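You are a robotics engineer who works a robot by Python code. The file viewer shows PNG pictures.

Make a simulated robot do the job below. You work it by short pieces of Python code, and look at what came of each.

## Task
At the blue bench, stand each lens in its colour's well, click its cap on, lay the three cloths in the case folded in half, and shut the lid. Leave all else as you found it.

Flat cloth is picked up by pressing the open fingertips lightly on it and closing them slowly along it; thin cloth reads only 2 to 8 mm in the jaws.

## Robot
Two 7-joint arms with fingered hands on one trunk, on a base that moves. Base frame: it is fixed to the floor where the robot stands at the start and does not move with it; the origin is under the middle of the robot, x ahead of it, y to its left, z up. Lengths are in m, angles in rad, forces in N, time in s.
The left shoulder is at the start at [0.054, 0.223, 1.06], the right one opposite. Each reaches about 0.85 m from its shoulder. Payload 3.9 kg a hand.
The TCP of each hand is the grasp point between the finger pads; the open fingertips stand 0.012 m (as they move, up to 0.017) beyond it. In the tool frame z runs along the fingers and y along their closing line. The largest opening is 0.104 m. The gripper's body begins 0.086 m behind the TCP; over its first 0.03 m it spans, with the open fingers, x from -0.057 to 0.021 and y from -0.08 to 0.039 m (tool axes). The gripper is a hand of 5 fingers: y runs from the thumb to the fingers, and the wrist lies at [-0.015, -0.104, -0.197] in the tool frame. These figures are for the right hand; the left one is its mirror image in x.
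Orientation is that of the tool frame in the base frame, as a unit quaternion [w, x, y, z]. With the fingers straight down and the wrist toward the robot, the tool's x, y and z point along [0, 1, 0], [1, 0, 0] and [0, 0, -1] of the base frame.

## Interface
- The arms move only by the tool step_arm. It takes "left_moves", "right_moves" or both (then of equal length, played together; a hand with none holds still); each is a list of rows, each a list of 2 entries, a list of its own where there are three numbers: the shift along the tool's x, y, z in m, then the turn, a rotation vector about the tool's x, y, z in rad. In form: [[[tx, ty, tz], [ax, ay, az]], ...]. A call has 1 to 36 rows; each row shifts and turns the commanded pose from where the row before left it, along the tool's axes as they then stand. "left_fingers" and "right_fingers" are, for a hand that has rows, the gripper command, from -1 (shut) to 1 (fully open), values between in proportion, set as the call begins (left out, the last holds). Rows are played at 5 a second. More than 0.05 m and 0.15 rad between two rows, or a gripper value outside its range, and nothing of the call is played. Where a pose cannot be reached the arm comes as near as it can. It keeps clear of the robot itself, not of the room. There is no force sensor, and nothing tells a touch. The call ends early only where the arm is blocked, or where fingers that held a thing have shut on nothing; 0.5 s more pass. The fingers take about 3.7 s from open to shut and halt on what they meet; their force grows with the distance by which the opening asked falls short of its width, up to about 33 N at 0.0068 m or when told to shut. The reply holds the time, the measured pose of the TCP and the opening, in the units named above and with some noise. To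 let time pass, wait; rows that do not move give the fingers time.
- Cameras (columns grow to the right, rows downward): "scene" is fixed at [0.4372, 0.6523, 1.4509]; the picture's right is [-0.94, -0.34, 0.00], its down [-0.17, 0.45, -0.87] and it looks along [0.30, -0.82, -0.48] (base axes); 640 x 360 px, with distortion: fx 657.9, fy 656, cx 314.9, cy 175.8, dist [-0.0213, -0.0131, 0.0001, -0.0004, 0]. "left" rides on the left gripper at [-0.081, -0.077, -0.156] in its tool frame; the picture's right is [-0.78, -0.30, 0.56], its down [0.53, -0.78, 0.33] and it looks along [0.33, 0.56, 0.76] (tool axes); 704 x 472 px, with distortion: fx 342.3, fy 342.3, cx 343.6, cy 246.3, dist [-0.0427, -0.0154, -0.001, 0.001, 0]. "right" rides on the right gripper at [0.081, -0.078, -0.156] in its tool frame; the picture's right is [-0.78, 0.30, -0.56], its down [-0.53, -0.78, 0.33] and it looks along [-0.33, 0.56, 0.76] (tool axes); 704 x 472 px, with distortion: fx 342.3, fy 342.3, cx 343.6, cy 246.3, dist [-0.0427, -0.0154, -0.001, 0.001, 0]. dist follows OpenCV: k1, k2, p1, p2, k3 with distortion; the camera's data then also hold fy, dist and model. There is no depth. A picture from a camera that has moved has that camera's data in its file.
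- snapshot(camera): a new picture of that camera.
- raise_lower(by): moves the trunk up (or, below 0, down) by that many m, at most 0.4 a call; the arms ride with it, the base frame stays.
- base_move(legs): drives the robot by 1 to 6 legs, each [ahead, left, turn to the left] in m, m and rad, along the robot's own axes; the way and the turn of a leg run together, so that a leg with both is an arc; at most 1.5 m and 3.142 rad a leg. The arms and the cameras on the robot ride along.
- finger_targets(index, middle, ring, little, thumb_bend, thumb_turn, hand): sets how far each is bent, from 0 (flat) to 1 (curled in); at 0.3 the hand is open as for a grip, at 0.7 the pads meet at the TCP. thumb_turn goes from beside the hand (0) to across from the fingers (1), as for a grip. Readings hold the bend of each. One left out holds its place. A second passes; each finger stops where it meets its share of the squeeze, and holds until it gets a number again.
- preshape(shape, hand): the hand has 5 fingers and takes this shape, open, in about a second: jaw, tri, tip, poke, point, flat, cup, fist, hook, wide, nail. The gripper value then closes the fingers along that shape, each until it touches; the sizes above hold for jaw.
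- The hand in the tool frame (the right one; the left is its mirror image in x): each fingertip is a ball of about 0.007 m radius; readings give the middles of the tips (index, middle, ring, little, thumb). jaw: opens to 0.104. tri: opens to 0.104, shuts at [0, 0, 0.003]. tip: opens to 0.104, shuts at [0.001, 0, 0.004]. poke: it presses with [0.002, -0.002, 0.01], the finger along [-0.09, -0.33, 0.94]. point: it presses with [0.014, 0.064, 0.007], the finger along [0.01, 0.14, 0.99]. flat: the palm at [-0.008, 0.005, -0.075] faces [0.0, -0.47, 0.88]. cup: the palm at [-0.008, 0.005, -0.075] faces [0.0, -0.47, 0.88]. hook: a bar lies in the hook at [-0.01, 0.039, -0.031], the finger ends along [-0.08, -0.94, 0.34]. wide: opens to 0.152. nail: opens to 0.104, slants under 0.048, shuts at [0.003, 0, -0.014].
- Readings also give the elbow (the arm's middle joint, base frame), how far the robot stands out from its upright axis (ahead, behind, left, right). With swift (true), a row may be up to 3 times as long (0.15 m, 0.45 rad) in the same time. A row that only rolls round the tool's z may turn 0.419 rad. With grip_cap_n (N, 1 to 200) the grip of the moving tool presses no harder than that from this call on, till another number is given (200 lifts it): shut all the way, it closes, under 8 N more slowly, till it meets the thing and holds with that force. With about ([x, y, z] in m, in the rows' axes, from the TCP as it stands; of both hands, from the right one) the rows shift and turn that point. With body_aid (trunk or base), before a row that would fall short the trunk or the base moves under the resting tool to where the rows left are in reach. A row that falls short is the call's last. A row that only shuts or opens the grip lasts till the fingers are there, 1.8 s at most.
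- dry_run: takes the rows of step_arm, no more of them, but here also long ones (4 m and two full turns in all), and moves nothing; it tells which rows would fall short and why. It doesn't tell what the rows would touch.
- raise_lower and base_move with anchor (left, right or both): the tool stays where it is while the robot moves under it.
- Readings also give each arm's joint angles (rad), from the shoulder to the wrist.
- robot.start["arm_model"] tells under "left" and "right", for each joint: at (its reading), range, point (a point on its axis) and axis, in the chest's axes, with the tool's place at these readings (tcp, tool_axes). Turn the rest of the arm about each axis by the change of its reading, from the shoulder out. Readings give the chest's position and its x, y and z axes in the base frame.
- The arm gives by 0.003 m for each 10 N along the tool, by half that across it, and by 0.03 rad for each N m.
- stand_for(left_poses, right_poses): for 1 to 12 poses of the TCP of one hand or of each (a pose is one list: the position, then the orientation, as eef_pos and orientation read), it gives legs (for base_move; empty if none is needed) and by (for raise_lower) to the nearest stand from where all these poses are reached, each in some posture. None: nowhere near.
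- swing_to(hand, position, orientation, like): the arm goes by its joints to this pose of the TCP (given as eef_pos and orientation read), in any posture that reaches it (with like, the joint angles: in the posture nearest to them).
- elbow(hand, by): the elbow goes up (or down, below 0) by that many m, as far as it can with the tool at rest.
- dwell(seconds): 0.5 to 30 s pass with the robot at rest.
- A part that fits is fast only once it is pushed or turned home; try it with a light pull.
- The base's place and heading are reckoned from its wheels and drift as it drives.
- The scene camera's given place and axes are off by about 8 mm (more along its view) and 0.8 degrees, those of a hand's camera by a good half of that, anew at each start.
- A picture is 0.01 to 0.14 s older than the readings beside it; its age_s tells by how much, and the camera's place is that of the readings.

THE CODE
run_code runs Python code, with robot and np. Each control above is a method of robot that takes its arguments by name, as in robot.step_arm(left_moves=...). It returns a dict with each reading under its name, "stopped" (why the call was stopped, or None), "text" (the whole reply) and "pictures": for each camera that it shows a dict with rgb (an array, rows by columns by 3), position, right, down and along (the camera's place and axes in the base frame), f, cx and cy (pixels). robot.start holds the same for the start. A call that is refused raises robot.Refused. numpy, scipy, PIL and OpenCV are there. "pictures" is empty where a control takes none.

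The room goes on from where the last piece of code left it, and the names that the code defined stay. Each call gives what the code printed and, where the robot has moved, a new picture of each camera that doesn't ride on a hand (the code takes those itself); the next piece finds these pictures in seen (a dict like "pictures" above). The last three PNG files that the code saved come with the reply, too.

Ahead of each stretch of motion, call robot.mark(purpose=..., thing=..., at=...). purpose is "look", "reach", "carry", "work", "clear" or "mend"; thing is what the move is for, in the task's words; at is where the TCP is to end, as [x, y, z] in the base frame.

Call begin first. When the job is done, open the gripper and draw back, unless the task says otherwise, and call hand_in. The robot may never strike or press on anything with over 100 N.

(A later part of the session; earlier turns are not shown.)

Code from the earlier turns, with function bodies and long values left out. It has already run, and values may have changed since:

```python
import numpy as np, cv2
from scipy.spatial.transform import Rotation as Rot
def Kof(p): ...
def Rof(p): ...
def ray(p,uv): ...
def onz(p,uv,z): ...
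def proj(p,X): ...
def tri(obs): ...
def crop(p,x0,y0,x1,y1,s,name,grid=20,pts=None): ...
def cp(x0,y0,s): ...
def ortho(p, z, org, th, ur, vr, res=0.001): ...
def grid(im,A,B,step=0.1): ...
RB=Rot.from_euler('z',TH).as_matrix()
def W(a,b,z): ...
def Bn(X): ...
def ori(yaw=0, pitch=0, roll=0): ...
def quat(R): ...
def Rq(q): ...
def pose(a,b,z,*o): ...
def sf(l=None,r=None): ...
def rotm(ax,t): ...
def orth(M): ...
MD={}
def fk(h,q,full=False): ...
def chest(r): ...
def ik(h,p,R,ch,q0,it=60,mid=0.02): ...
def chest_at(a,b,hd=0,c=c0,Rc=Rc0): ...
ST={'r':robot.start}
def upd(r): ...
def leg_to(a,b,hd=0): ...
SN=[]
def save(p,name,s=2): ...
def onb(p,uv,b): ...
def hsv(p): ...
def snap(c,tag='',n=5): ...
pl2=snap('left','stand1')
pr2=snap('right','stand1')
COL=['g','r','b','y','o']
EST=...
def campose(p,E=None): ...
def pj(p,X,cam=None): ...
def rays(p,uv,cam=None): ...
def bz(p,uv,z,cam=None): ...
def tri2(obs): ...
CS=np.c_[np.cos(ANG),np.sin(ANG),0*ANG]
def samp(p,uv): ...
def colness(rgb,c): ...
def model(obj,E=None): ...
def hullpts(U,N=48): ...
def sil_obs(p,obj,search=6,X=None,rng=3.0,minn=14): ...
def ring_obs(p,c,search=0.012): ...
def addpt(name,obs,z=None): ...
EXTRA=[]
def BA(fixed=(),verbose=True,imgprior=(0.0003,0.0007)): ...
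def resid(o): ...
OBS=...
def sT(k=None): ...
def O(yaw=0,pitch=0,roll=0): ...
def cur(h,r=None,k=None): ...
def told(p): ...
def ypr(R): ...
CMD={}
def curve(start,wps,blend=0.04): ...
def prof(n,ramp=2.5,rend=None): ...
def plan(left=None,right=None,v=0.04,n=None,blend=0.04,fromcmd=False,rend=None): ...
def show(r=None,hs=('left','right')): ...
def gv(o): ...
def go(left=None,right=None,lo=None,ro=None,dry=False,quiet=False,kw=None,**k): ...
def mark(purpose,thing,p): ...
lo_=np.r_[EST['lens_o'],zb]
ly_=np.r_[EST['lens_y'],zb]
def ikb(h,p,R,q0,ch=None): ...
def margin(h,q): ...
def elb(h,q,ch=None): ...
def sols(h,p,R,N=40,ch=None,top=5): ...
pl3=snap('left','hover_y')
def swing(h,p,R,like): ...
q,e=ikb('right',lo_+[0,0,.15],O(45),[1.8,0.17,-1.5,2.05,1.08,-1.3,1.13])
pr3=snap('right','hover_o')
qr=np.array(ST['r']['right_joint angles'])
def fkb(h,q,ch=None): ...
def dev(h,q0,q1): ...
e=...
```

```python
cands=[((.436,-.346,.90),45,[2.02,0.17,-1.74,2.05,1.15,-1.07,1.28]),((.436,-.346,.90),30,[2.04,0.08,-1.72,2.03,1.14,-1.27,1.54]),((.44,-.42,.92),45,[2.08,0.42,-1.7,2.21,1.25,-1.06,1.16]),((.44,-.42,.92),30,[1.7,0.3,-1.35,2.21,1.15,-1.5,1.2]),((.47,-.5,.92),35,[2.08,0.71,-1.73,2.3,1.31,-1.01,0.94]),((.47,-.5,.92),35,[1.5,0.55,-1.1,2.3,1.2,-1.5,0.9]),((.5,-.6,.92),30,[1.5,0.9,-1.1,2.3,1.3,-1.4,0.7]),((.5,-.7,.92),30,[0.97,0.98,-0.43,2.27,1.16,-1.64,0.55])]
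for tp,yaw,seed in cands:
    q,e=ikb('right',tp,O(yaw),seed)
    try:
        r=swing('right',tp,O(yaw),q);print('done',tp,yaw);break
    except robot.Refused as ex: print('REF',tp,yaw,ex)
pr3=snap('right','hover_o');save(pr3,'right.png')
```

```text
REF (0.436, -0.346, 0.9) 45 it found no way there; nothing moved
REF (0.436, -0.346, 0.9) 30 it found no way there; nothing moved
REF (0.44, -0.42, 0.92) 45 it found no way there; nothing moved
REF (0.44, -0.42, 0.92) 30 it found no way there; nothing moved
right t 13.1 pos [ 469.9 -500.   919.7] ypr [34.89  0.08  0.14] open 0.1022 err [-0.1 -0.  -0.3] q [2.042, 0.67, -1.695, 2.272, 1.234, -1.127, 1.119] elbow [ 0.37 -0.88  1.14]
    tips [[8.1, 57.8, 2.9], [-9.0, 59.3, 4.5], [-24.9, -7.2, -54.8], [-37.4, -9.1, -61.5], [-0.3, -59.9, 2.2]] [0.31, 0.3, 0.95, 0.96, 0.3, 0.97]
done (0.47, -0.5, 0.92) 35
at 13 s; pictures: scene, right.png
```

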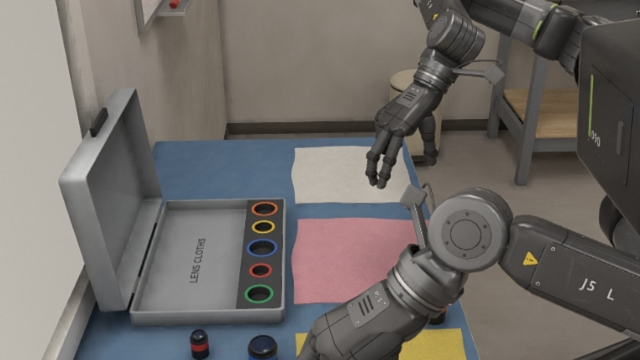

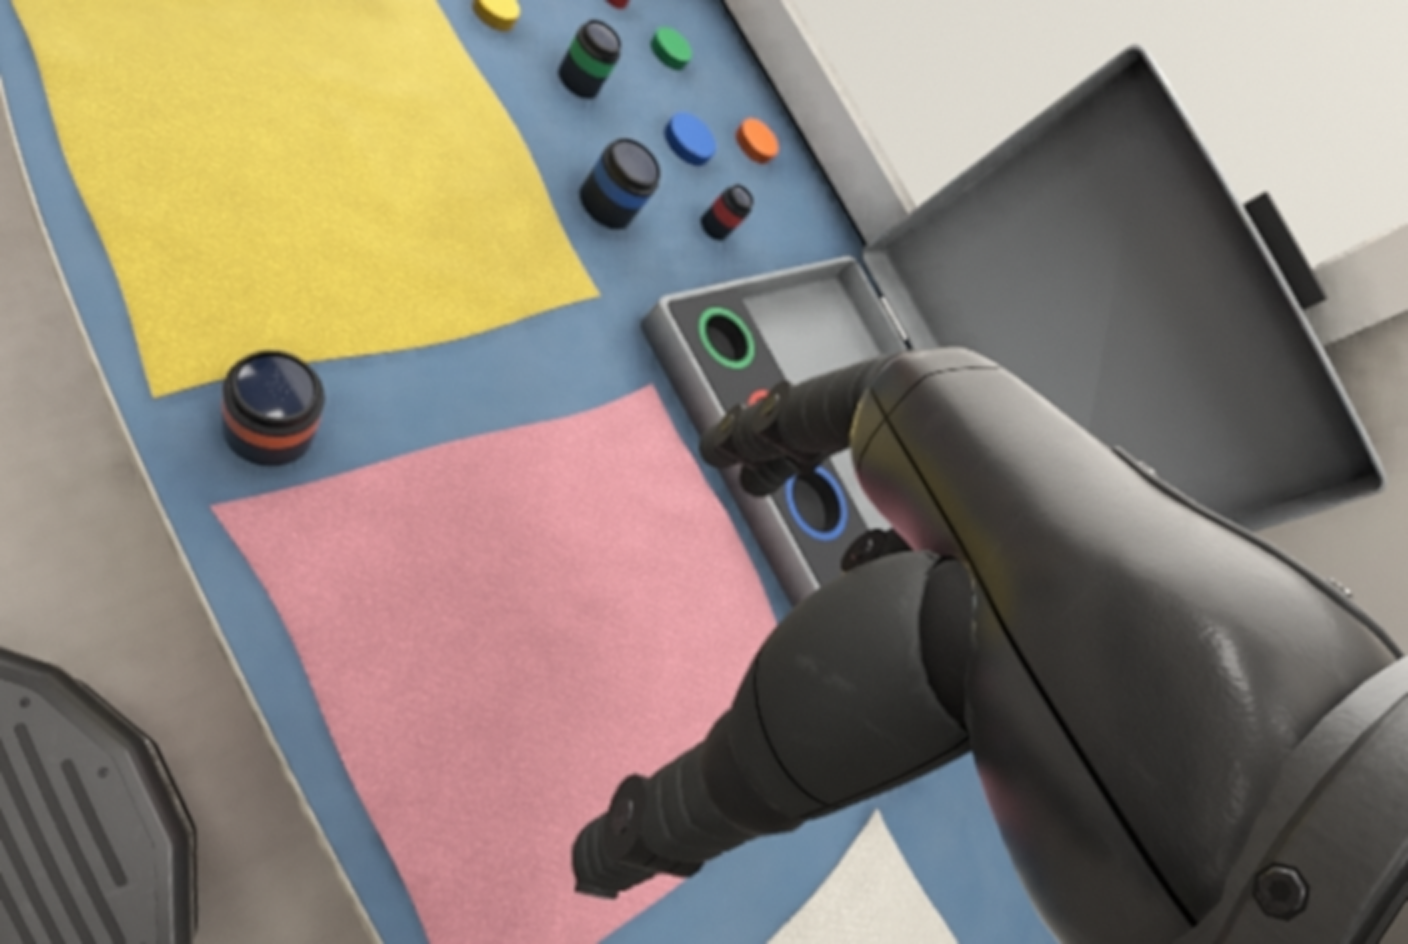

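```python
GONE=set()
def addobs(p,search=3,only=None):
    global OBS
    OBS=[o for o in OBS if o['i']!=p['i']]
    for c in COL:
        for k in ['well_','lens_','cap_']:
            if k+c in GONE or (only and k+c not in only):continue
            o=ring_obs(p,c,0.002*search) if k=='well_' else sil_obs(p,k+c,search=search)
            if o:OBS.append(o)
def rep(p):
    for o in OBS:
        if o['i']==p['i']: r_=resid(o);print(o['i'],o['obj'],len(r_),round(r_.mean(),2),round(r_.std(),2),end=' | ')
    print()
def overlay(p,name,box=None,s=3,extra=()):
    pts=[]
    for c in COL:
        for k in ['well_','lens_','cap_']:
            if k+c in GONE:continue
            U=pj(p,model(k+c))
            if U.min()>-500 and U.max()<1500: pts+=list(hullpts(U,40)[0])
    for X in extra: pts+=list(pj(p,X))
    box=box or (0,0,p['rgb'].shape[1],p['rgb'].shape[0]);crop(p,*box,s,name,pts=pts)
print([(p['i'],p['cam'],p['tag']) for p in SN])
EST['cap_r']=bz(pl3,[(388.5,154.5)],0.753)[0][:2];EST['csh_r']=np.array([.0135,.011]);print(EST['cap_r'])
OBS=[o for o in OBS if o['obj']!='cap_r']
GONE_tmp=None
for p in (pl3,pr3): addobs(p,5)
BA(verbose=False)
for p in (SN[1],SN[2],pl2,pr2,pl3,pr3): addobs(p,1)
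OBS=[o for o in OBS if not(o['obj']=='cap_r' and o['i']==1)]
BA()
for p in (SN[1],SN[2],pl2,pr2,pl3,pr3): rep(p)
overlay(pl3,'a.png',(360,10,690,380),4)
zb=EST['zb'][0];lo_=np.r_[EST['lens_o'],zb]
for yaw in [35,50,65]:
    _=go(right=[(lo_+[0,-.01,.12],O(yaw)),(lo_+[0,0,.08],O(yaw)),(lo_+[0,0,.03],O(yaw))],dry=True)
```

```text
[(0, 'scene', 'start'), (1, 'left', 'start'), (2, 'right', 'start'), (3, 'scene', 'stand1'), (4, 'left', 'stand1'), (5, 'right', 'stand1'), (6, 'left', 'hover_y'), (7, 'right', 'hover_o'), (8, 'right', 'hover_o')]
[ 0.82338829 -0.04665198]
cost 145.3 n 2659 it 2
cam_left   [-1.6  1.3  0.5 -4.5 -3.4 -0.3] +- [1.8 1.6 2.1 1.7 1.7 1.9]
cam_right  [  4.   -0.6   1.6  -0.9 -10.1  -1.3] +- [1.7 1.4 2.  1.7 1.4 1.7]
cam_scene  [11.6 -0.1 16.5 -7.1 -4.6 -0.8] +- [3.1 2.9 2.8 1.6 2.4 2.4]
stand0     [-0.3  1.1  3.8] +- [1. 1. 1.]
zb         [746.6] +- [2.6]
zw         [775.8] +- [2.6]
well_g     [ 707.3 -377.5   20.2] +- [1.4 1.4 0.1]
well_r     [ 708.1 -437.5   16.2] +- [1.4 1.4 0.1]
well_b     [ 708.9 -501.4   24.3] +- [1.4 1.4 0.1]
well_y     [ 709.8 -566.4   18.2] +- [1.4 1.4 0.1]
well_o     [ 710.5 -628.2   22.2] +- [1.4 1.4 0.1]
lens_g     [ 731.1 -142.8] +- [1.6 1.6]
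lsh_g      [16.4 42.7] +- [0.2 0.7]
lens_r     [ 788.2 -278.1] +- [1.6 1.6]
lsh_r      [12.5 38.5] +- [0.1 0.6]
lens_b     [ 694.9 -250.4] +- [1.4 1.5]
lsh_b      [20.5 44.5] +- [0.1 0.6]
lens_y     [588.4 -50.3] +- [1.5 1.6]
lsh_y      [14.7 40.6] +- [0.2 1.2]
lens_o     [ 436.  -349.1] +- [1.1 1.2]
lsh_o      [18.6 43.4] +- [0.2 1. ]
cap_g      [ 850.1 -104.9] +- [1.9 1.8]
csh_g      [17.7 11. ] +- [0.3 0.9]
cap_r      [821.3 -46.7] +- [2.  1.8]
csh_r      [13.3 12. ] +- [0.4 1.1]
cap_b      [ 809.9 -199. ] +- [1.8 1.7]
csh_b      [20.9 12.6] +- [0.4 1.1]
cap_y      [686.7 -84.1] +- [1.7 1.6]
csh_y      [15.6 11.9] +- [0.2 0.9]
cap_o      [ 894.7 -200.8] +- [1.9 1.8]
csh_o      [19.4 11.8] +- [0.3 0.7]
neck       [2.8 6. ] +- [0.4 0.8]
flat_yFR   [ 650.5 -317.2  747.4] +- [1.4 1.5 2.6]
flat_yFL   [642.6 -68.5 747.7] +- [1.8 1.7 2.7]
flat_yNR   [ 397.8 -322.5  747.5] +- [1.3 1.3 2.6]
flat_pFL   [ 653.2 -384.6  747.7] +- [1.4 1.4 2.6]
flat_pFR   [ 647.8 -633.6  747.6] +- [1.4 1.4 2.6]
flat_pNL   [ 401.  -376.1  747.7] +- [1.2 1.3 2.6]
flat_wFL   [ 653.3 -689.8  747.8] +- [1.5 1.6 2.7]
flat_wNL   [ 400.9 -690.   747.5] +- [1.2 1.3 2.7]
1 well_g 36 -0.03 0.06 | 1 lens_g 47 -0.01 0.16 | 1 cap_g 42 0.05 0.42 | 1 well_r 36 -0.03 0.04 | 1 lens_r 48 -0.03 0.18 | 1 well_b 14 -0.03 0.03 | 1 lens_b 48 0.05 0.31 | 1 cap_b 31 0.39 0.94 | 1 lens_y 41 0.21 0.51 | 1 cap_y 35 0.51 0.99 | 1 cap_o 48 0.13 0.48 | 
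2 well_g 36 0.07 0.05 | 2 lens_g 48 0.08 0.14 | 2 well_r 36 0.14 0.06 | 2 lens_r 48 0.11 0.17 | 2 well_b 36 0.09 0.07 | 2 lens_b 48 0.08 0.18 | 2 cap_b 16 0.6 1.05 | 2 well_y 30 0.18 0.09 | 2 cap_y 41 0.16 0.46 | 2 well_o 22 0.19 0.11 | 2 lens_o 42 0.02 0.47 | 
4 well_g 36 -0.09 0.05 | 4 lens_g 39 0.0 0.14 | 4 cap_g 15 0.13 0.35 | 4 well_r 36 -0.09 0.04 | 4 lens_r 48 -0.03 0.12 | 4 cap_r 23 -0.09 0.16 | 4 well_b 36 -0.08 0.04 | 4 lens_b 48 0.0 0.21 | 4 cap_b 19 0.3 0.79 | 4 well_y 36 -0.11 0.06 | 4 lens_y 25 0.11 0.49 | 4 well_o 36 -0.1 0.04 | 4 lens_o 14 -0.09 1.49 | 4 cap_o 19 -0.11 0.4 | 
5 well_g 36 -0.0 0.04 | 5 well_r 36 -0.0 0.04 | 5 lens_r 35 0.08 0.12 | 5 well_b 36 0.01 0.04 | 5 well_y 36 -0.0 0.05 | 5 well_o 36 0.03 0.05 | 
6 lens_g 47 -0.09 0.36 | 6 cap_g 46 0.02 0.32 | 6 lens_r 48 -0.12 0.26 | 6 cap_r 47 0.16 0.59 | 6 lens_b 44 -0.05 0.55 | 6 cap_b 24 -0.08 0.48 | 6 lens_y 38 0.08 0.63 | 6 cap_y 32 0.15 0.86 | 6 cap_o 46 -0.03 0.24 | 
8 well_g 36 0.04 0.06 | 8 lens_g 43 0.13 0.21 | 8 cap_g 29 0.01 0.2 | 8 lens_r 48 0.11 0.2 | 8 well_b 30 0.04 0.12 | 8 lens_b 48 0.09 0.18 | 8 cap_b 15 0.21 0.89 | 8 cap_y 27 0.0 0.29 | 8 lens_o 44 0.07 0.46 | 8 cap_o 39 0.11 0.38 | 
9 rows: every row is in reach
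right fingertips at the last pose, as now bent (base frame): [[0.559, -0.113, 0.773], [0.573, -0.121, 0.772], [0.55, -0.185, 0.832], [0.559, -0.193, 0.838], [0.5, -0.216, 0.775]]
9 rows: every row is in reach
right fingertips at the last pose, as now bent (base frame): [[0.544, -0.108, 0.773], [0.561, -0.112, 0.772], [0.555, -0.18, 0.832], [0.566, -0.186, 0.838], [0.515, -0.222, 0.775]]
9 rows: every row is in reach
right fingertips at the last pose, as now bent (base frame): [[0.529, -0.107, 0.773], [0.546, -0.107, 0.772], [0.558, -0.174, 0.832], [0.57, -0.177, 0.838], [0.53, -0.226, 0.775]]
at 13 s; pictures: scene, a.png
```

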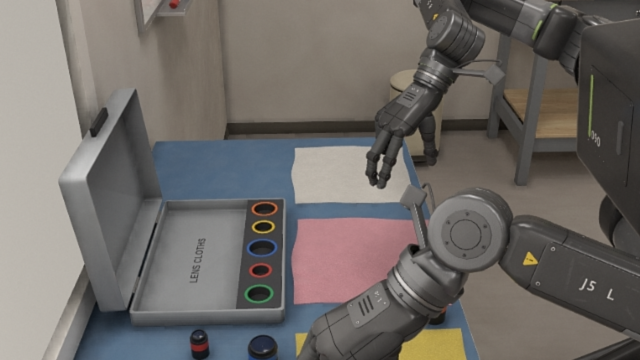

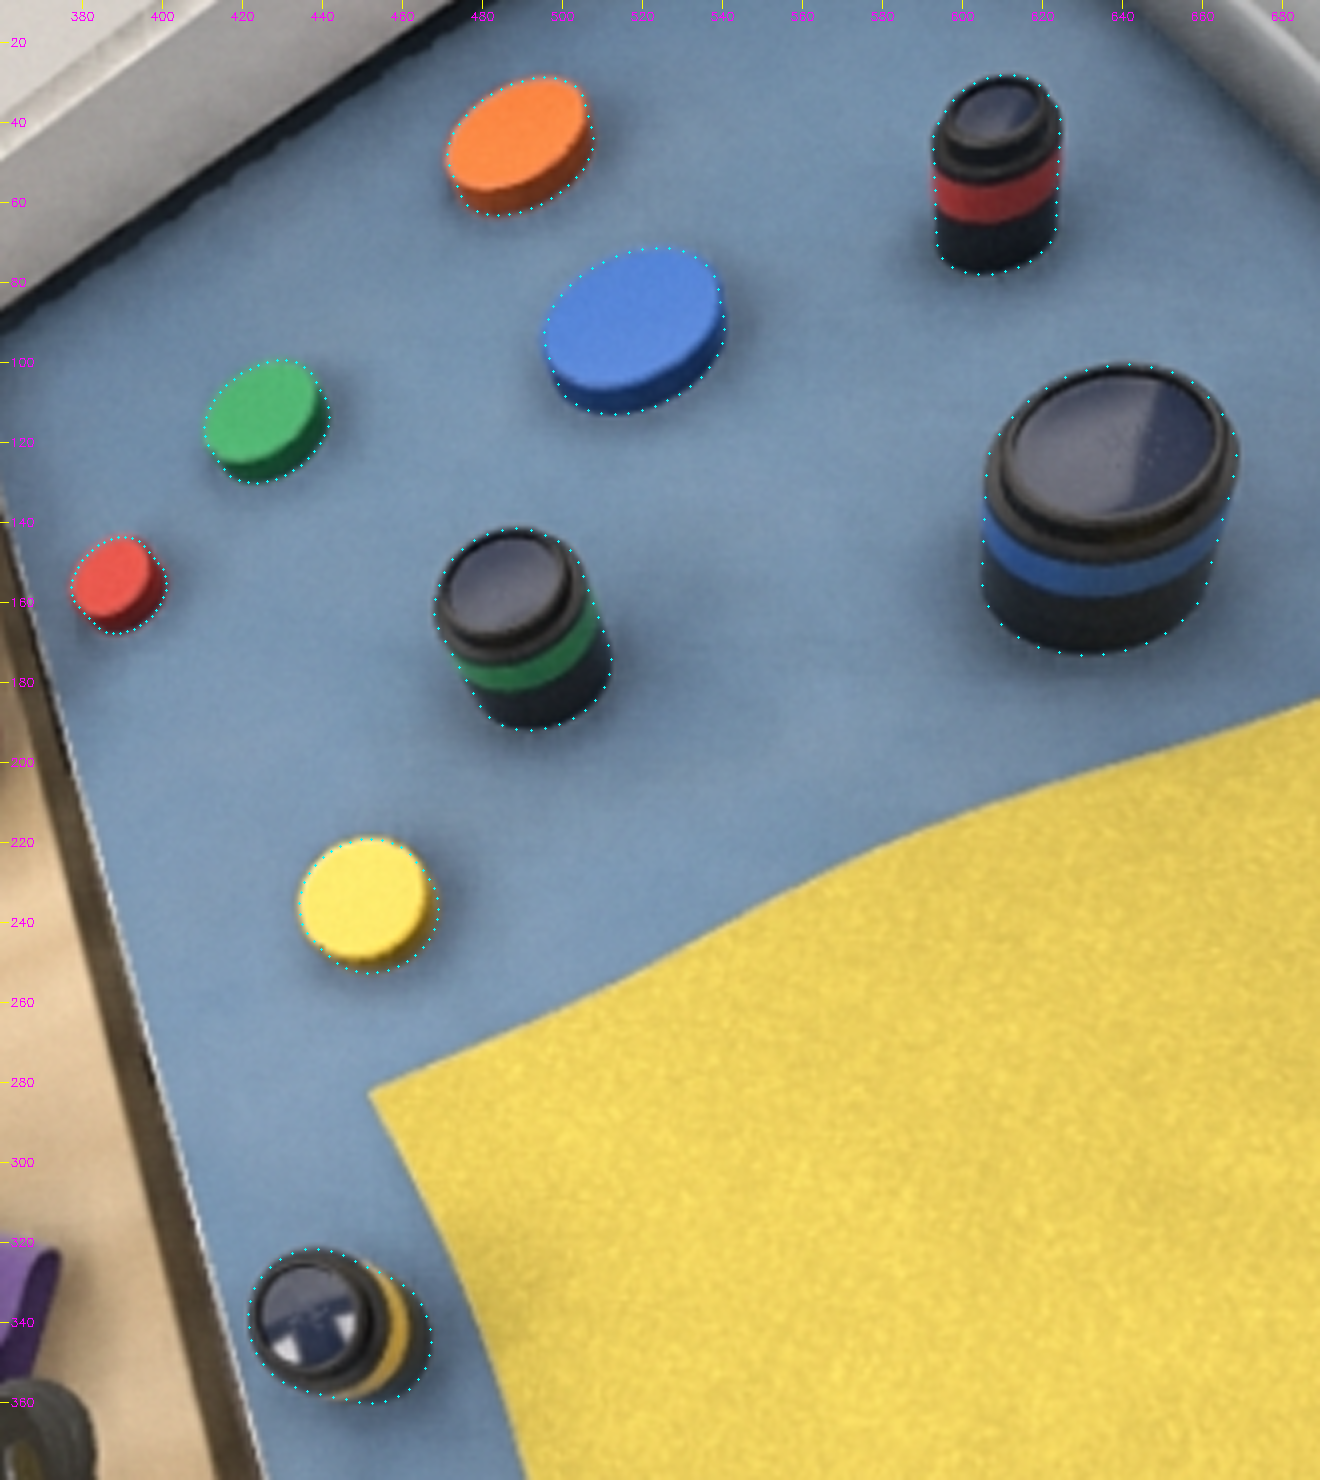

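```python
mark('reach','orange lens',lo_+[0,0,.033])
r=go(right=[(lo_+[0,-.01,.12],O(50)),(lo_+[0,0,.075],O(50))],ro=0.060)
p=snap('right','over_o');addobs(p,4,only=['lens_o','well_g','well_r','well_b','lens_b','lens_g','lens_r','cap_y','cap_o']);BA(verbose=False);rep(p)
for k in['cam_right','cam_left','zb','zw','lens_o','lsh_o','well_o']:print(k,np.round(EST[k]*1000,1))
def tipsW(h,r=None):
    r=r or ST['r'];p_,R=cur(h,r);return np.array(r[h+'_fingertips'])@R.T+p_
def ballpts(p,X,rad=.007):
    t,R=campose(p);out=[]
    for x in np.atleast_2d(X):
        d=x-t;d/=np.linalg.norm(d);u=np.cross(d,[0,0,1]);u/=np.linalg.norm(u);v=np.cross(d,u);out.append(x+rad*(CS[::3,:1]*u+CS[::3,1:2]*v))
    return np.concatenate(out)
overlay(p,'a.png',(200,150,460,440),4,extra=[ballpts(p,tipsW('right')[[0,1,4]])])
```

```text
right t 14.9 pos [ 435.3 -349.2  821.7] ypr [49.86 -0.21 -0.15] open 0.0585 err [-0.7 -0.1  0.1] q [1.838, 0.183, -1.799, 2.056, 0.949, -1.035, 1.223] elbow [ 0.44 -0.73  1.09]
    tips [[9.2, 36.9, 3.9], [-8.7, 37.1, 4.1], [-24.9, -7.2, -54.8], [-35.9, -8.9, -62.1], [0.0, -36.6, 3.4]] [0.47, 0.47, 0.95, 0.96, 0.49, 1.0]
9 lens_g 38 0.16 0.29 | 9 cap_y 48 0.1 0.31 | 9 lens_o 22 0.14 0.78 | 9 cap_o 48 0.03 0.18 | 
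cam_right [  4.1  -0.4   1.5  -0.7 -10.   -1.1]
cam_left [-1.5  1.3  0.3 -4.3 -3.5 -0.3]
zb [746.8]
zw [776.]
lens_o [ 436.  -349.3]
lsh_o [18.6 43.5]
well_o [ 710.5 -628.4   22.2]
at 15 s; pictures: scene, a.png
```

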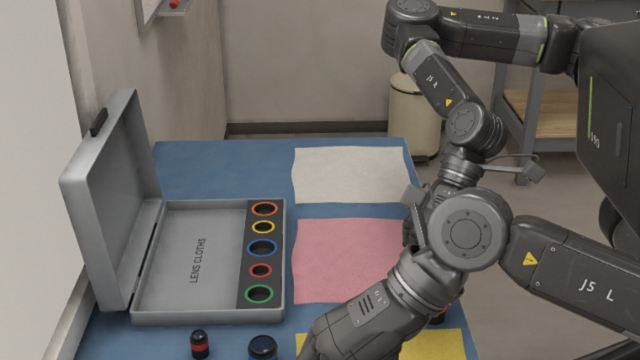

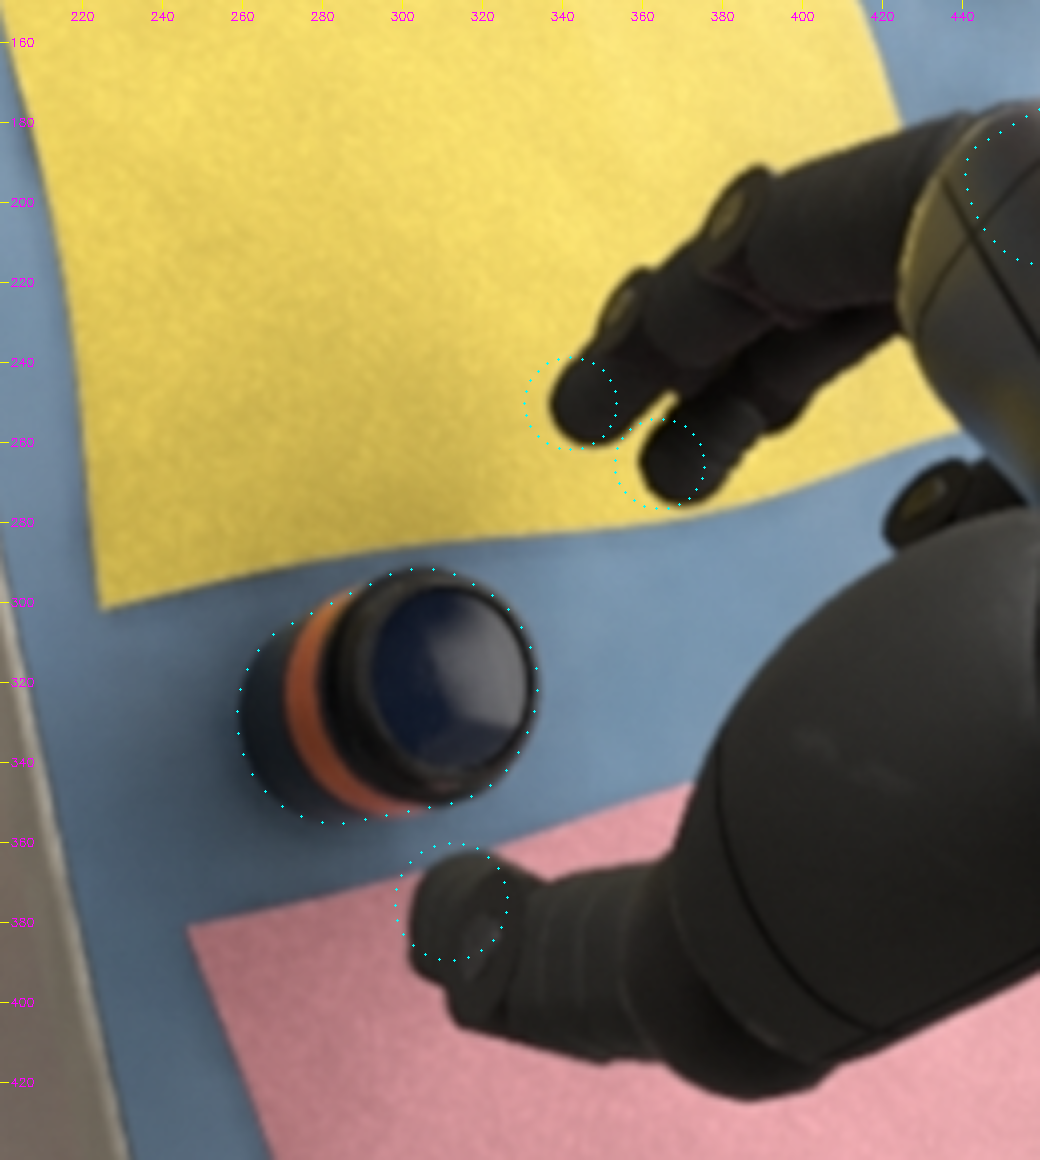

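```python
p9=p
overlay(pl3,'a.png',(260,170,420,430),5,extra=[ballpts(pl3,tipsW('left',pl3['r'])[[0,1,4]])])
overlay(pl2,'b.png',(240,170,420,460),5,extra=[ballpts(pl2,tipsW('left',pl2['r'])[[0,1,2,4]])])
overlay(pr2,'c.png',(270,170,450,460),5,extra=[ballpts(pr2,tipsW('right',pr2['r'])[[0,1,2,4]])])
```

```text
at 15 s; pictures: a.png, b.png, c.png
```

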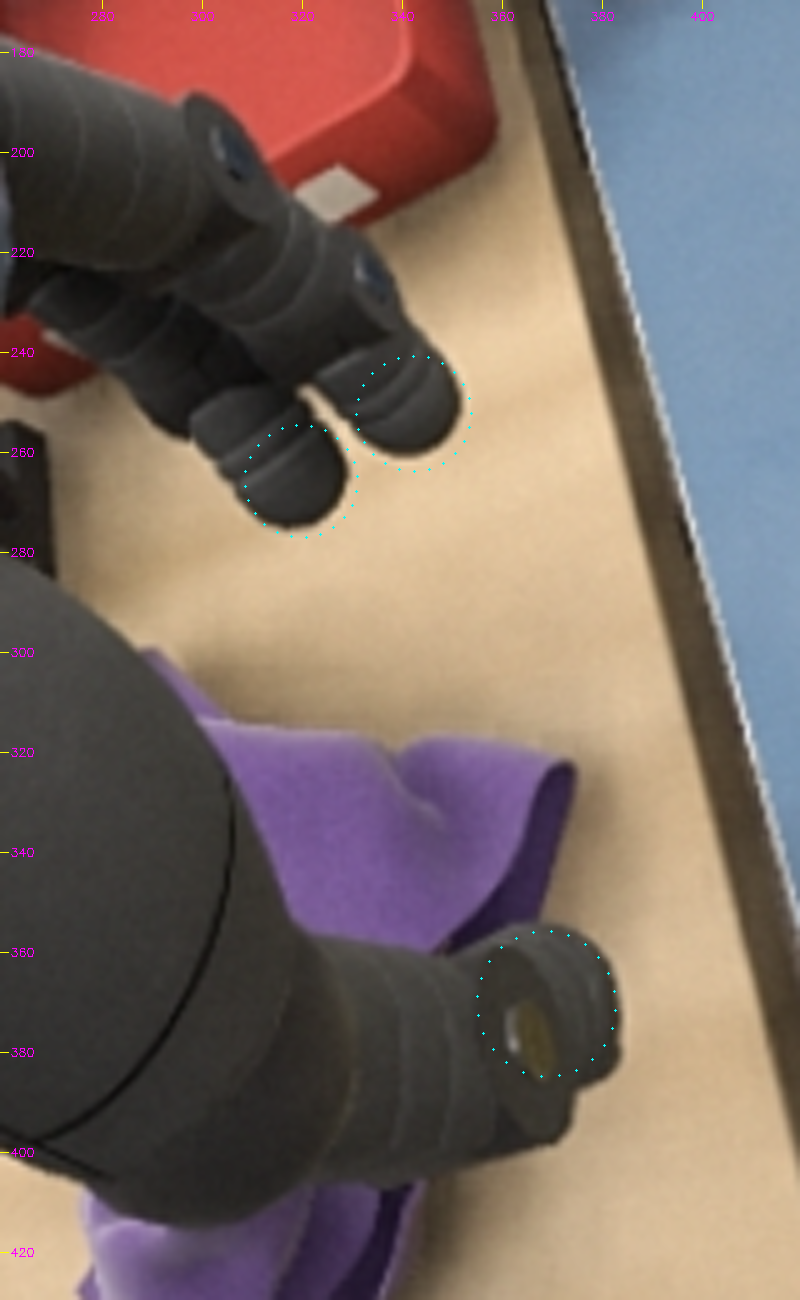

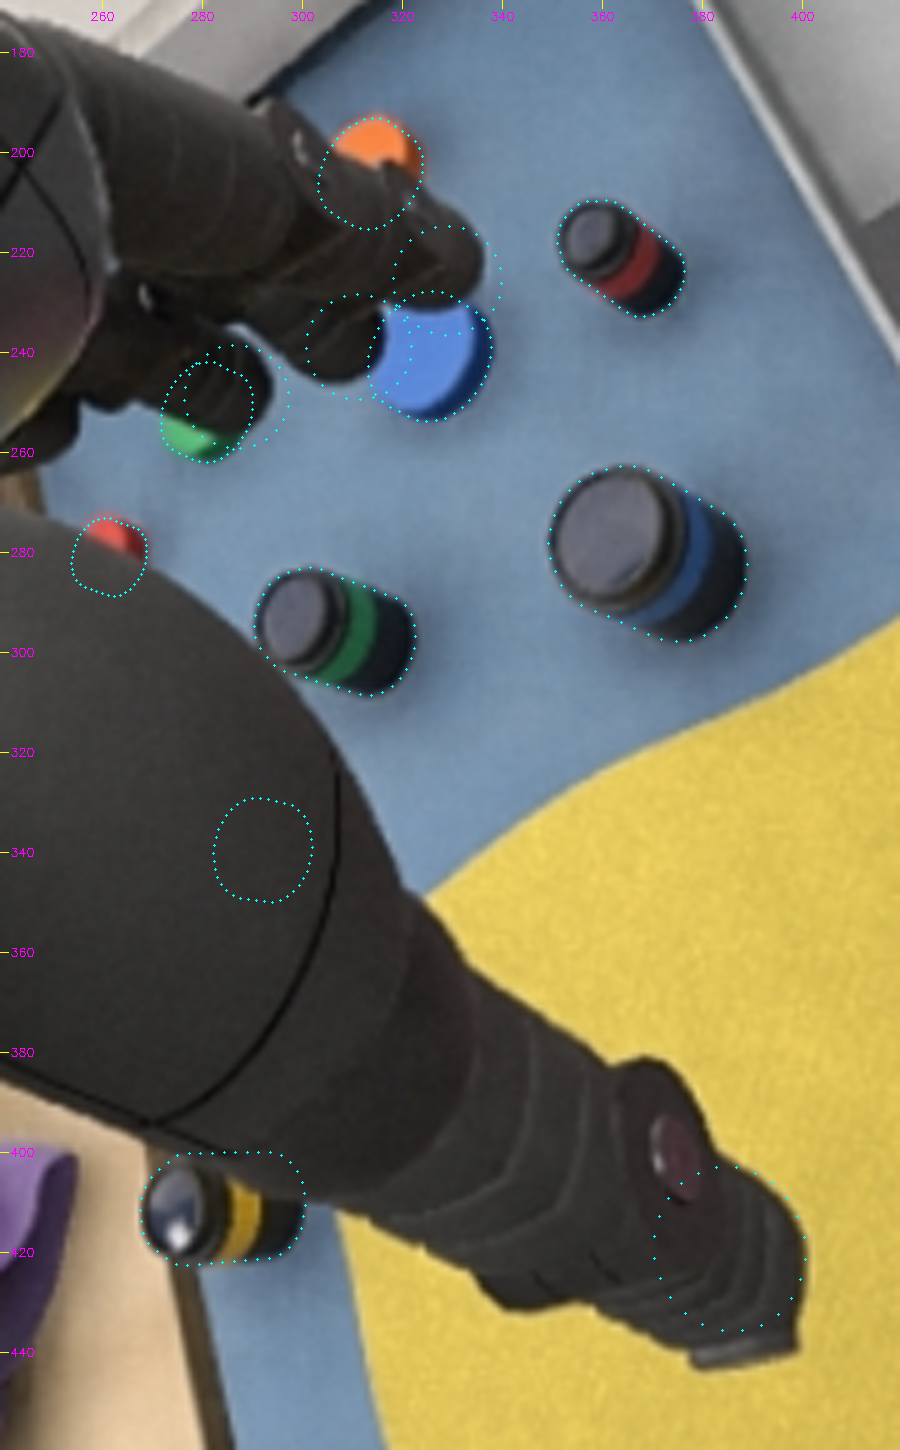

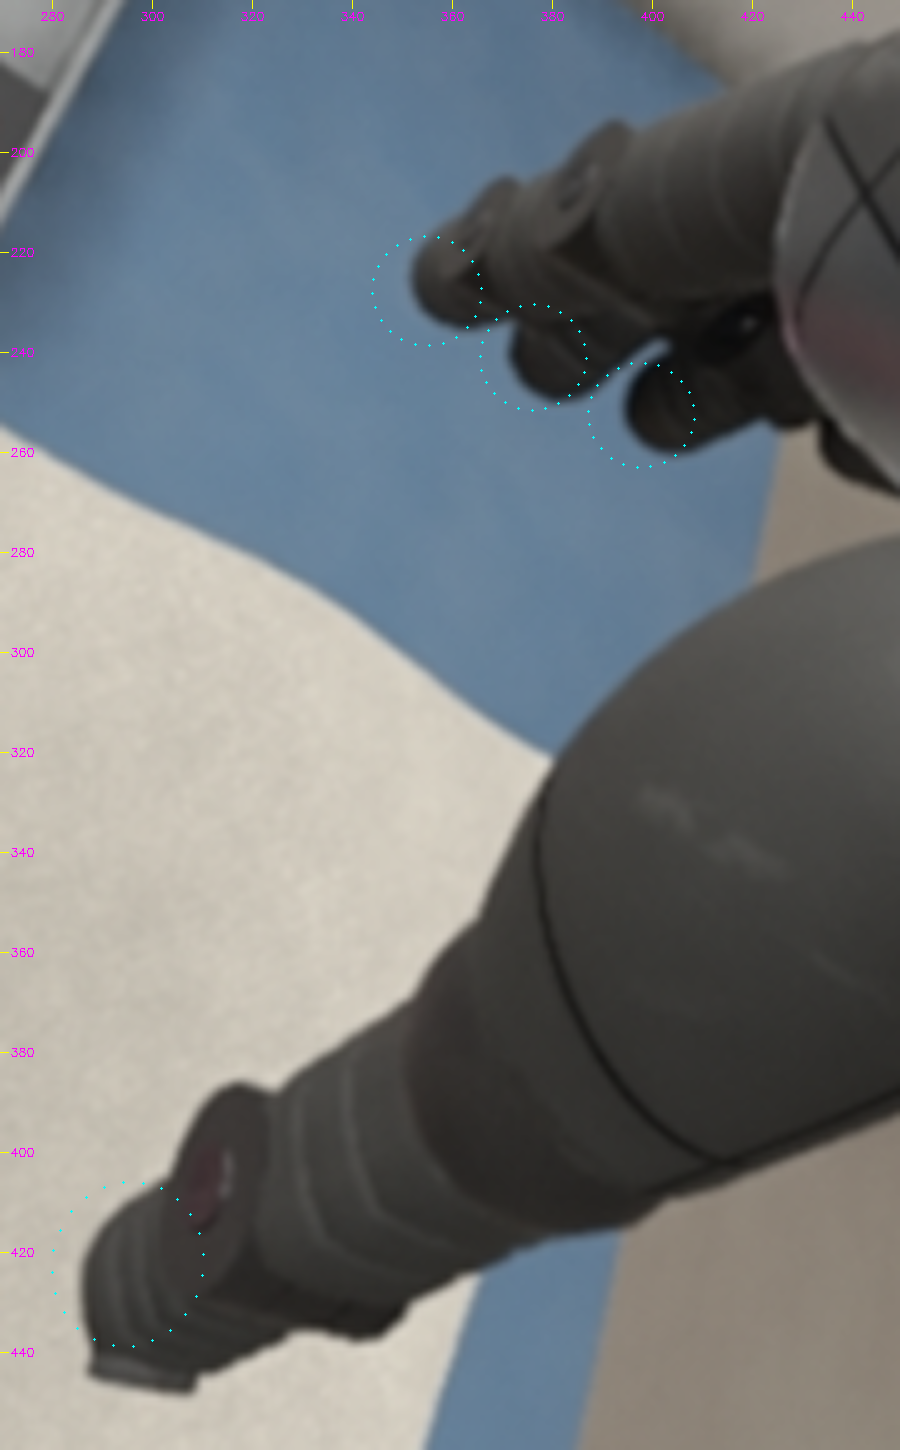

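```python
for p in SN:
    if p['cam']!='scene':
        h=p['cam'];Rt=Rq(p['r'][h+'_orientation']);print(p['i'],h,np.round(Rt.T@(p['position']-p['r'][h+'_eef_pos'])*1000,1),np.round(Rot.from_matrix(Rt.T@Rof(p)).as_rotvec()*1000,1))
EST['tipoff']=np.zeros(3)
def tipblock(p,j,uv,s=1.0):
    h=p['cam'];pos=Bn(p['r'][h+'_eef_pos']);Rt=RB.T@Rq(p['r'][h+'_orientation']);tp=np.array(p['r'][h+'_fingertips'][j]);m=np.array([1 if h=='right' else -1,1,1])
    def f(E):
        R=RB.T@Rof(p);t=RB.T@np.array(p['position']);d=E['cam_'+h];t=t+R@d[:3];R=R@Rot.from_rotvec(d[3:]).as_matrix()
        return (pj(p,pos+Rt@(tp+m*E['tipoff']),(t,R))[0]-np.array(uv))/s
    return (f,['cam_'+h,'tipoff'])
EXTRA[:]=[tipblock(pl3,0,(341.4,250.2)),tipblock(pl3,1,(318.7,264.7)),tipblock(pl3,4,(368.5,369.5),1.5),tipblock(p9,0,(347.6,250.5)),tipblock(p9,1,(369.8,265.2)),tipblock(p9,4,(317,377.3),1.5),
 tipblock(pl2,0,(326.3,221.8)),tipblock(pl2,1,(306.8,236.5)),tipblock(pl2,2,(284.5,246.5)),tipblock(pr2,0,(361.7,225.3)),tipblock(pr2,1,(381,240)),tipblock(pr2,2,(404.2,250.5)),
 (lambda E:E['tipoff']/0.0008,['tipoff'])]
BA()
for f,d in EXTRA:print(np.round(f(EST),1),end=' ')
```

```text
1 left [ -83.   -76.4 -154.7] [ -673.9  -672.6 -2508.1]
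2 right [  80.7  -77.8 -155.7] [-674.3  673.1 2505.7]
4 left [ -83.2  -76.8 -154.9] [ -672.9  -670.7 -2507.2]
5 right [  80.9  -77.7 -155.8] [-674.6  671.4 2506.8]
6 left [ -83.6  -77.1 -154.7] [ -674.1  -668.6 -2509.1]
7 right [  80.8  -77.8 -155.8] [-673.   670.5 2507. ]
8 right [  81.3  -78.1 -155.6] [-674.1  671.  2505.8]
9 right [  81.1  -78.2 -155.7] [-672.2  672.4 2506.6]
cost 186.2 n 2851 it 4
cam_left   [-1.   2.4  4.6 -5.9 -2.1  0.3] +- [0.7 0.6 1.1 1.5 1.5 1.1]
cam_right  [  1.1   0.2   5.2  -0.5 -10.6  -1.4] +- [0.7 0.6 1.  1.5 1.  1. ]
cam_scene  [11.3  4.4 16.7 -7.3 -4.8 -1.2] +- [2.5 2.1 1.9 1.6 2.  2.1]
stand0     [-1.   1.7  4.1] +- [0.5 0.7 0.9]
zb         [741.7] +- [1.2]
zw         [770.9] +- [1.2]
well_g     [ 707.9 -376.4   20.2] +- [1.  0.4 0.1]
well_r     [ 708.7 -436.4   16.2] +- [1.  0.4 0.1]
well_b     [ 709.5 -500.4   24.3] +- [1.  0.4 0.1]
well_y     [ 710.4 -565.4   18.2] +- [1.  0.4 0.1]
well_o     [ 711.2 -627.3   22.3] +- [1.  0.5 0.1]
lens_g     [ 731.7 -141.2] +- [1.  0.6]
lsh_g      [16.4 42.8] +- [0.1 0.7]
lens_r     [ 788.9 -276.7] +- [1.1 0.6]
lsh_r      [12.5 38.6] +- [0.1 0.6]
lens_b     [ 695.5 -249.1] +- [0.9 0.5]
lsh_b      [20.5 44.6] +- [0.1 0.6]
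lens_y     [588.8 -48.6] +- [0.9 0.7]
lsh_y      [14.7 40.8] +- [0.2 1.2]
lens_o     [ 436.2 -348.1] +- [0.7 0.4]
lsh_o      [18.6 43.3] +- [0.2 0.9]
cap_g      [ 850.6 -103.4] +- [1.3 0.8]
csh_g      [17.7 11. ] +- [0.3 0.9]
cap_r      [821.9 -45.1] +- [1.4 0.9]
csh_r      [13.3 11.9] +- [0.4 1.1]
cap_b      [ 810.5 -197.6] +- [1.3 0.7]
csh_b      [20.9 12.7] +- [0.4 1.1]
cap_y      [687.1 -82.5] +- [1.  0.7]
csh_y      [15.6 11.7] +- [0.2 0.5]
cap_o      [ 895.2 -199.4] +- [1.4 0.7]
csh_o      [19.3 11.9] +- [0.3 0.5]
neck       [2.8 5.9] +- [0.4 0.7]
flat_yFR   [ 651.  -316.   742.5] +- [1.  0.6 1.3]
flat_yFL   [643.1 -66.9 742.7] +- [1.3 0.9 1.4]
flat_yNR   [ 398.  -321.4  742.5] +- [0.9 0.8 1.4]
flat_pFL   [ 653.7 -383.5  742.7] +- [1.  0.6 1.3]
flat_pFR   [ 648.4 -632.8  742.6] +- [1.  0.7 1.3]
flat_pNL   [ 401.2 -375.   742.8] +- [0.9 0.9 1.4]
flat_wFL   [ 654.  -688.9  742.8] +- [1.2 1.  1.4]
flat_wNL   [ 401.3 -689.3  742.6] +- [0.9 0.8 1.4]
tipoff     [ 0.1 -0.2 -0.5] +- [0.4 0.6 0.8]
[-1.3 -0.8] [-1.5 -1.3] [-0.9  0.5] [-0.1 -1.1] [ 0.2 -0.4] [ 0.6 -0.4] [0.9 1.2] [2.4 0.1] [-0.3  0.3] [-1.6  1.1] [ 0.6 -0. ] [-0.6  1.3] [ 0.2 -0.2 -0.6]
at 15 s; pictures: none, as the robot has not moved
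```

```python
zb=EST['zb'][0];zw=EST['zw'][0]
ex=[]
for c in 'byo':
    a,b,rr=EST['well_'+c];ex.append(np.array([a,b,zw])+CS*(rr-.0022));ex.append(np.array([a,b,zw-.014])+CS[::2]*(rr-.0022))
crop(pl2,500,65,665,190,8,'a.png',pts=pj(pl2,np.concatenate(ex)))
# brightness profile down the far wall of each well
for p in (pl2,pr2):
  for c in COL:
    a,b,rr=EST['well_'+c];t,_=campose(p);d=np.array([a,b,0])-t*[1,1,0];d/=np.linalg.norm(d)
    dz=np.arange(0,.028,.002);X=np.array([a,b,zw])+d*(rr-.0022)-np.outer(dz,[0,0,1]);print(c,np.round(samp(p,pj(p,X)).mean(-1)).astype(int))
for c in COL:
    a,b,rr=EST['well_'+c];rs=rr+np.arange(-.005,.0051,.0005);X=np.array([a,b,zw])+CS[:,None]*rs[None,:,None]
    print(c,np.round(colness(samp(pl2,pj(pl2,X.reshape(-1,3))),c).reshape(72,-1).mean(0)).astype(int))
```

```text
g [86 39 20 19 22 22 20 23 30 40 47 50 51 52]
r [85 43 25 20 22 21 21 25 34 43 47 48 48 49]
b [90 48 26 24 24 24 23 23 37 48 53 53 54 54]
y [115  40  21  25  26  25  24  26  36  48  51  52  52  52]
o [107  40  30  31  29  27  27  27  37  50  52  52  52  54]
g [90 45 23 22 23 23 22 26 36 45 48 49 50 52]
r [92 49 24 20 21 21 20 24 32 40 42 43 44 45]
b [98 57 28 21 20 20 21 26 34 43 47 48 49 50]
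y [111  59  22  16  18  19  21  27  35  43  45  46  46  47]
o [103  62  34  19  19  20  21  26  33  41  45  47  48  48]
g [ 4  7 11 16 23 31 39 46 53 57 59 58 55 50 43 34 26 19 12  7  4]
r [  7  13  20  30  43  58  73  87 100 108 112 111 104  94  79  64  48  34  23  14   8]
b [ 4  7 12 20 29 41 53 64 74 81 84 82 77 68 57 45 33 23 15  9  5]
y [  6  11  18  30  45  63  83 103 120 131 136 135 127 112  94  73  53  36  22  12   6]
o [  7  12  21  34  51  73  96 118 137 150 156 154 144 127 106  83  60  40  25  14   7]
at 15 s; pictures: a.png
```

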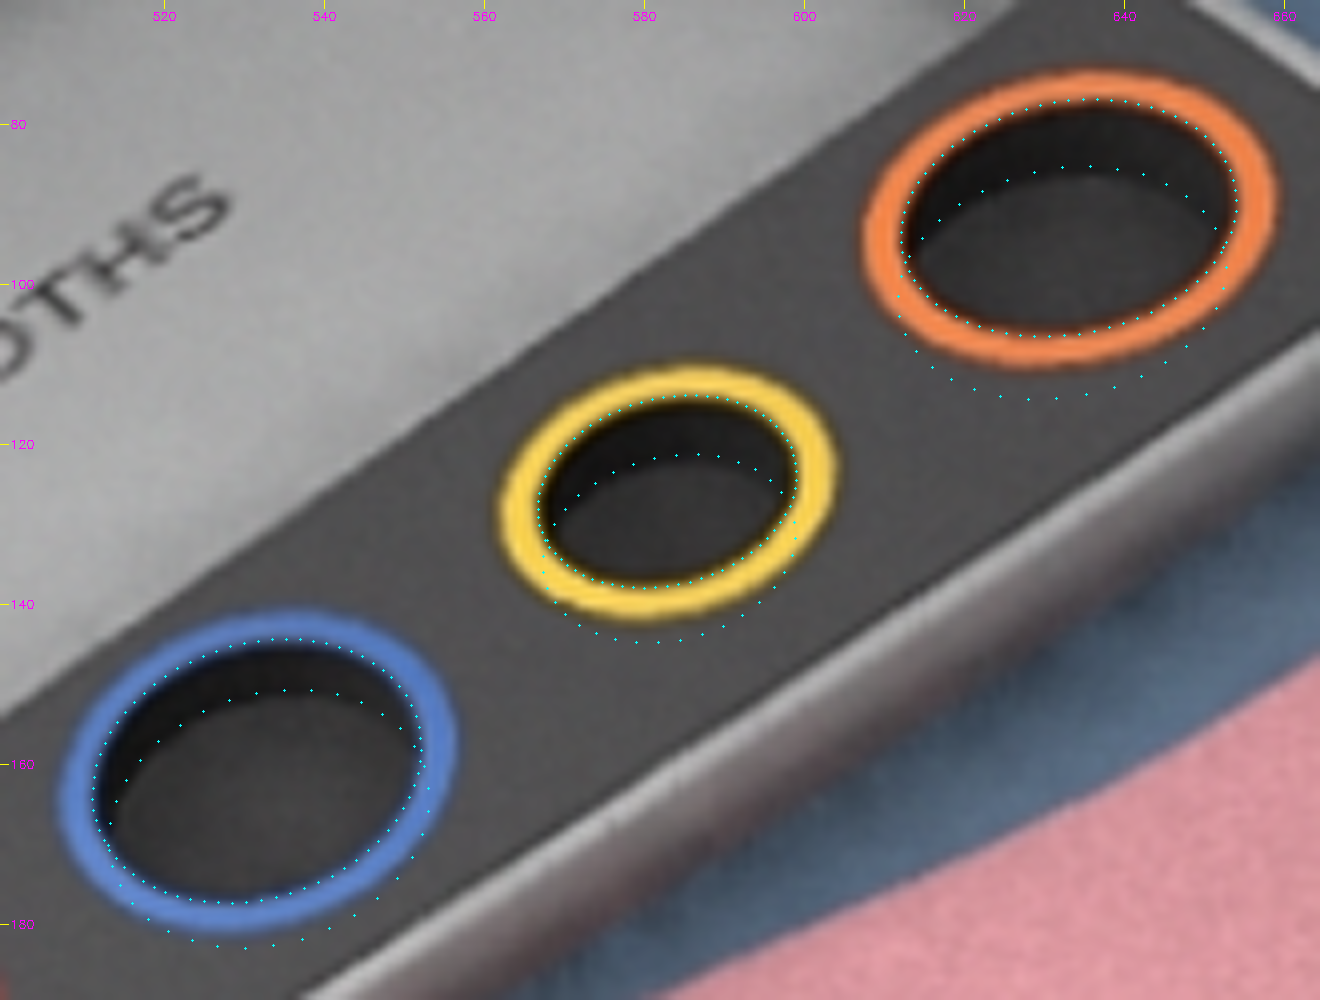

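```python
lo_=np.r_[EST['lens_o'],zb]
def grip(h,val,cap=None,n=1,quiet=False):
    kw={h+'_moves':[[[0,0,0],[0,0,0]]]*n,h+'_fingers':val}
    if cap:kw['grip_cap_n']=cap
    r=upd(robot.step_arm(**kw))
    ex=[l for l in r['text'].split('\n') if l.split(':')[0] not in r]
    if ex:print(ex)
    if not quiet:show(r,[h])
    return r
mark('reach','orange lens',lo_+[0,0,.033])
r=go(right=[(lo_+[0,0,.033],O(50))],v=0.02)
p10=snap('right','at_o')
r=grip('right',-1,cap=10)
p11=snap('right','grip_o')
overlay(p10,'a.png',(220,190,440,420),4,extra=[ballpts(p10,tipsW('right',p10['r'])[[0,1,4]])])
overlay(p11,'b.png',(220,190,440,420),4,extra=[ballpts(p11,tipsW('right')[[0,1,4]])])
```

```text
right t 16.1 pos [ 436.4 -348.7  774.4] ypr [50.31 -0.21 -0.15] open 0.0585 err [ 0.1 -0.6 -0.3] q [1.737, 0.169, -1.873, 2.018, 0.813, -1.0, 1.244] elbow [ 0.44 -0.72  1.06]
    tips [[9.2, 36.9, 3.9], [-8.7, 37.1, 4.1], [-24.9, -7.2, -54.8], [-35.9, -8.9, -62.1], [0.0, -36.6, 3.4]] [0.47, 0.47, 0.95, 0.96, 0.49, 1.0]
right t 18.1 pos [ 436.2 -348.8  774.2] ypr [50.31 -0.21 -0.15] open 0.0334 err [-0.  -0.7 -0.5] q [1.737, 0.169, -1.874, 2.018, 0.813, -0.998, 1.246] elbow [ 0.44 -0.72  1.06]
    tips [[8.9, 22.1, 4.3], [-9.0, 21.2, 2.2], [-25.0, -7.6, -60.4], [-35.8, -7.0, -67.3], [0.4, -25.6, 3.0]] [0.59, 0.59, 0.99, 1.0, 0.56, 1.0]
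at 18 s; pictures: scene, a.png, b.png
```

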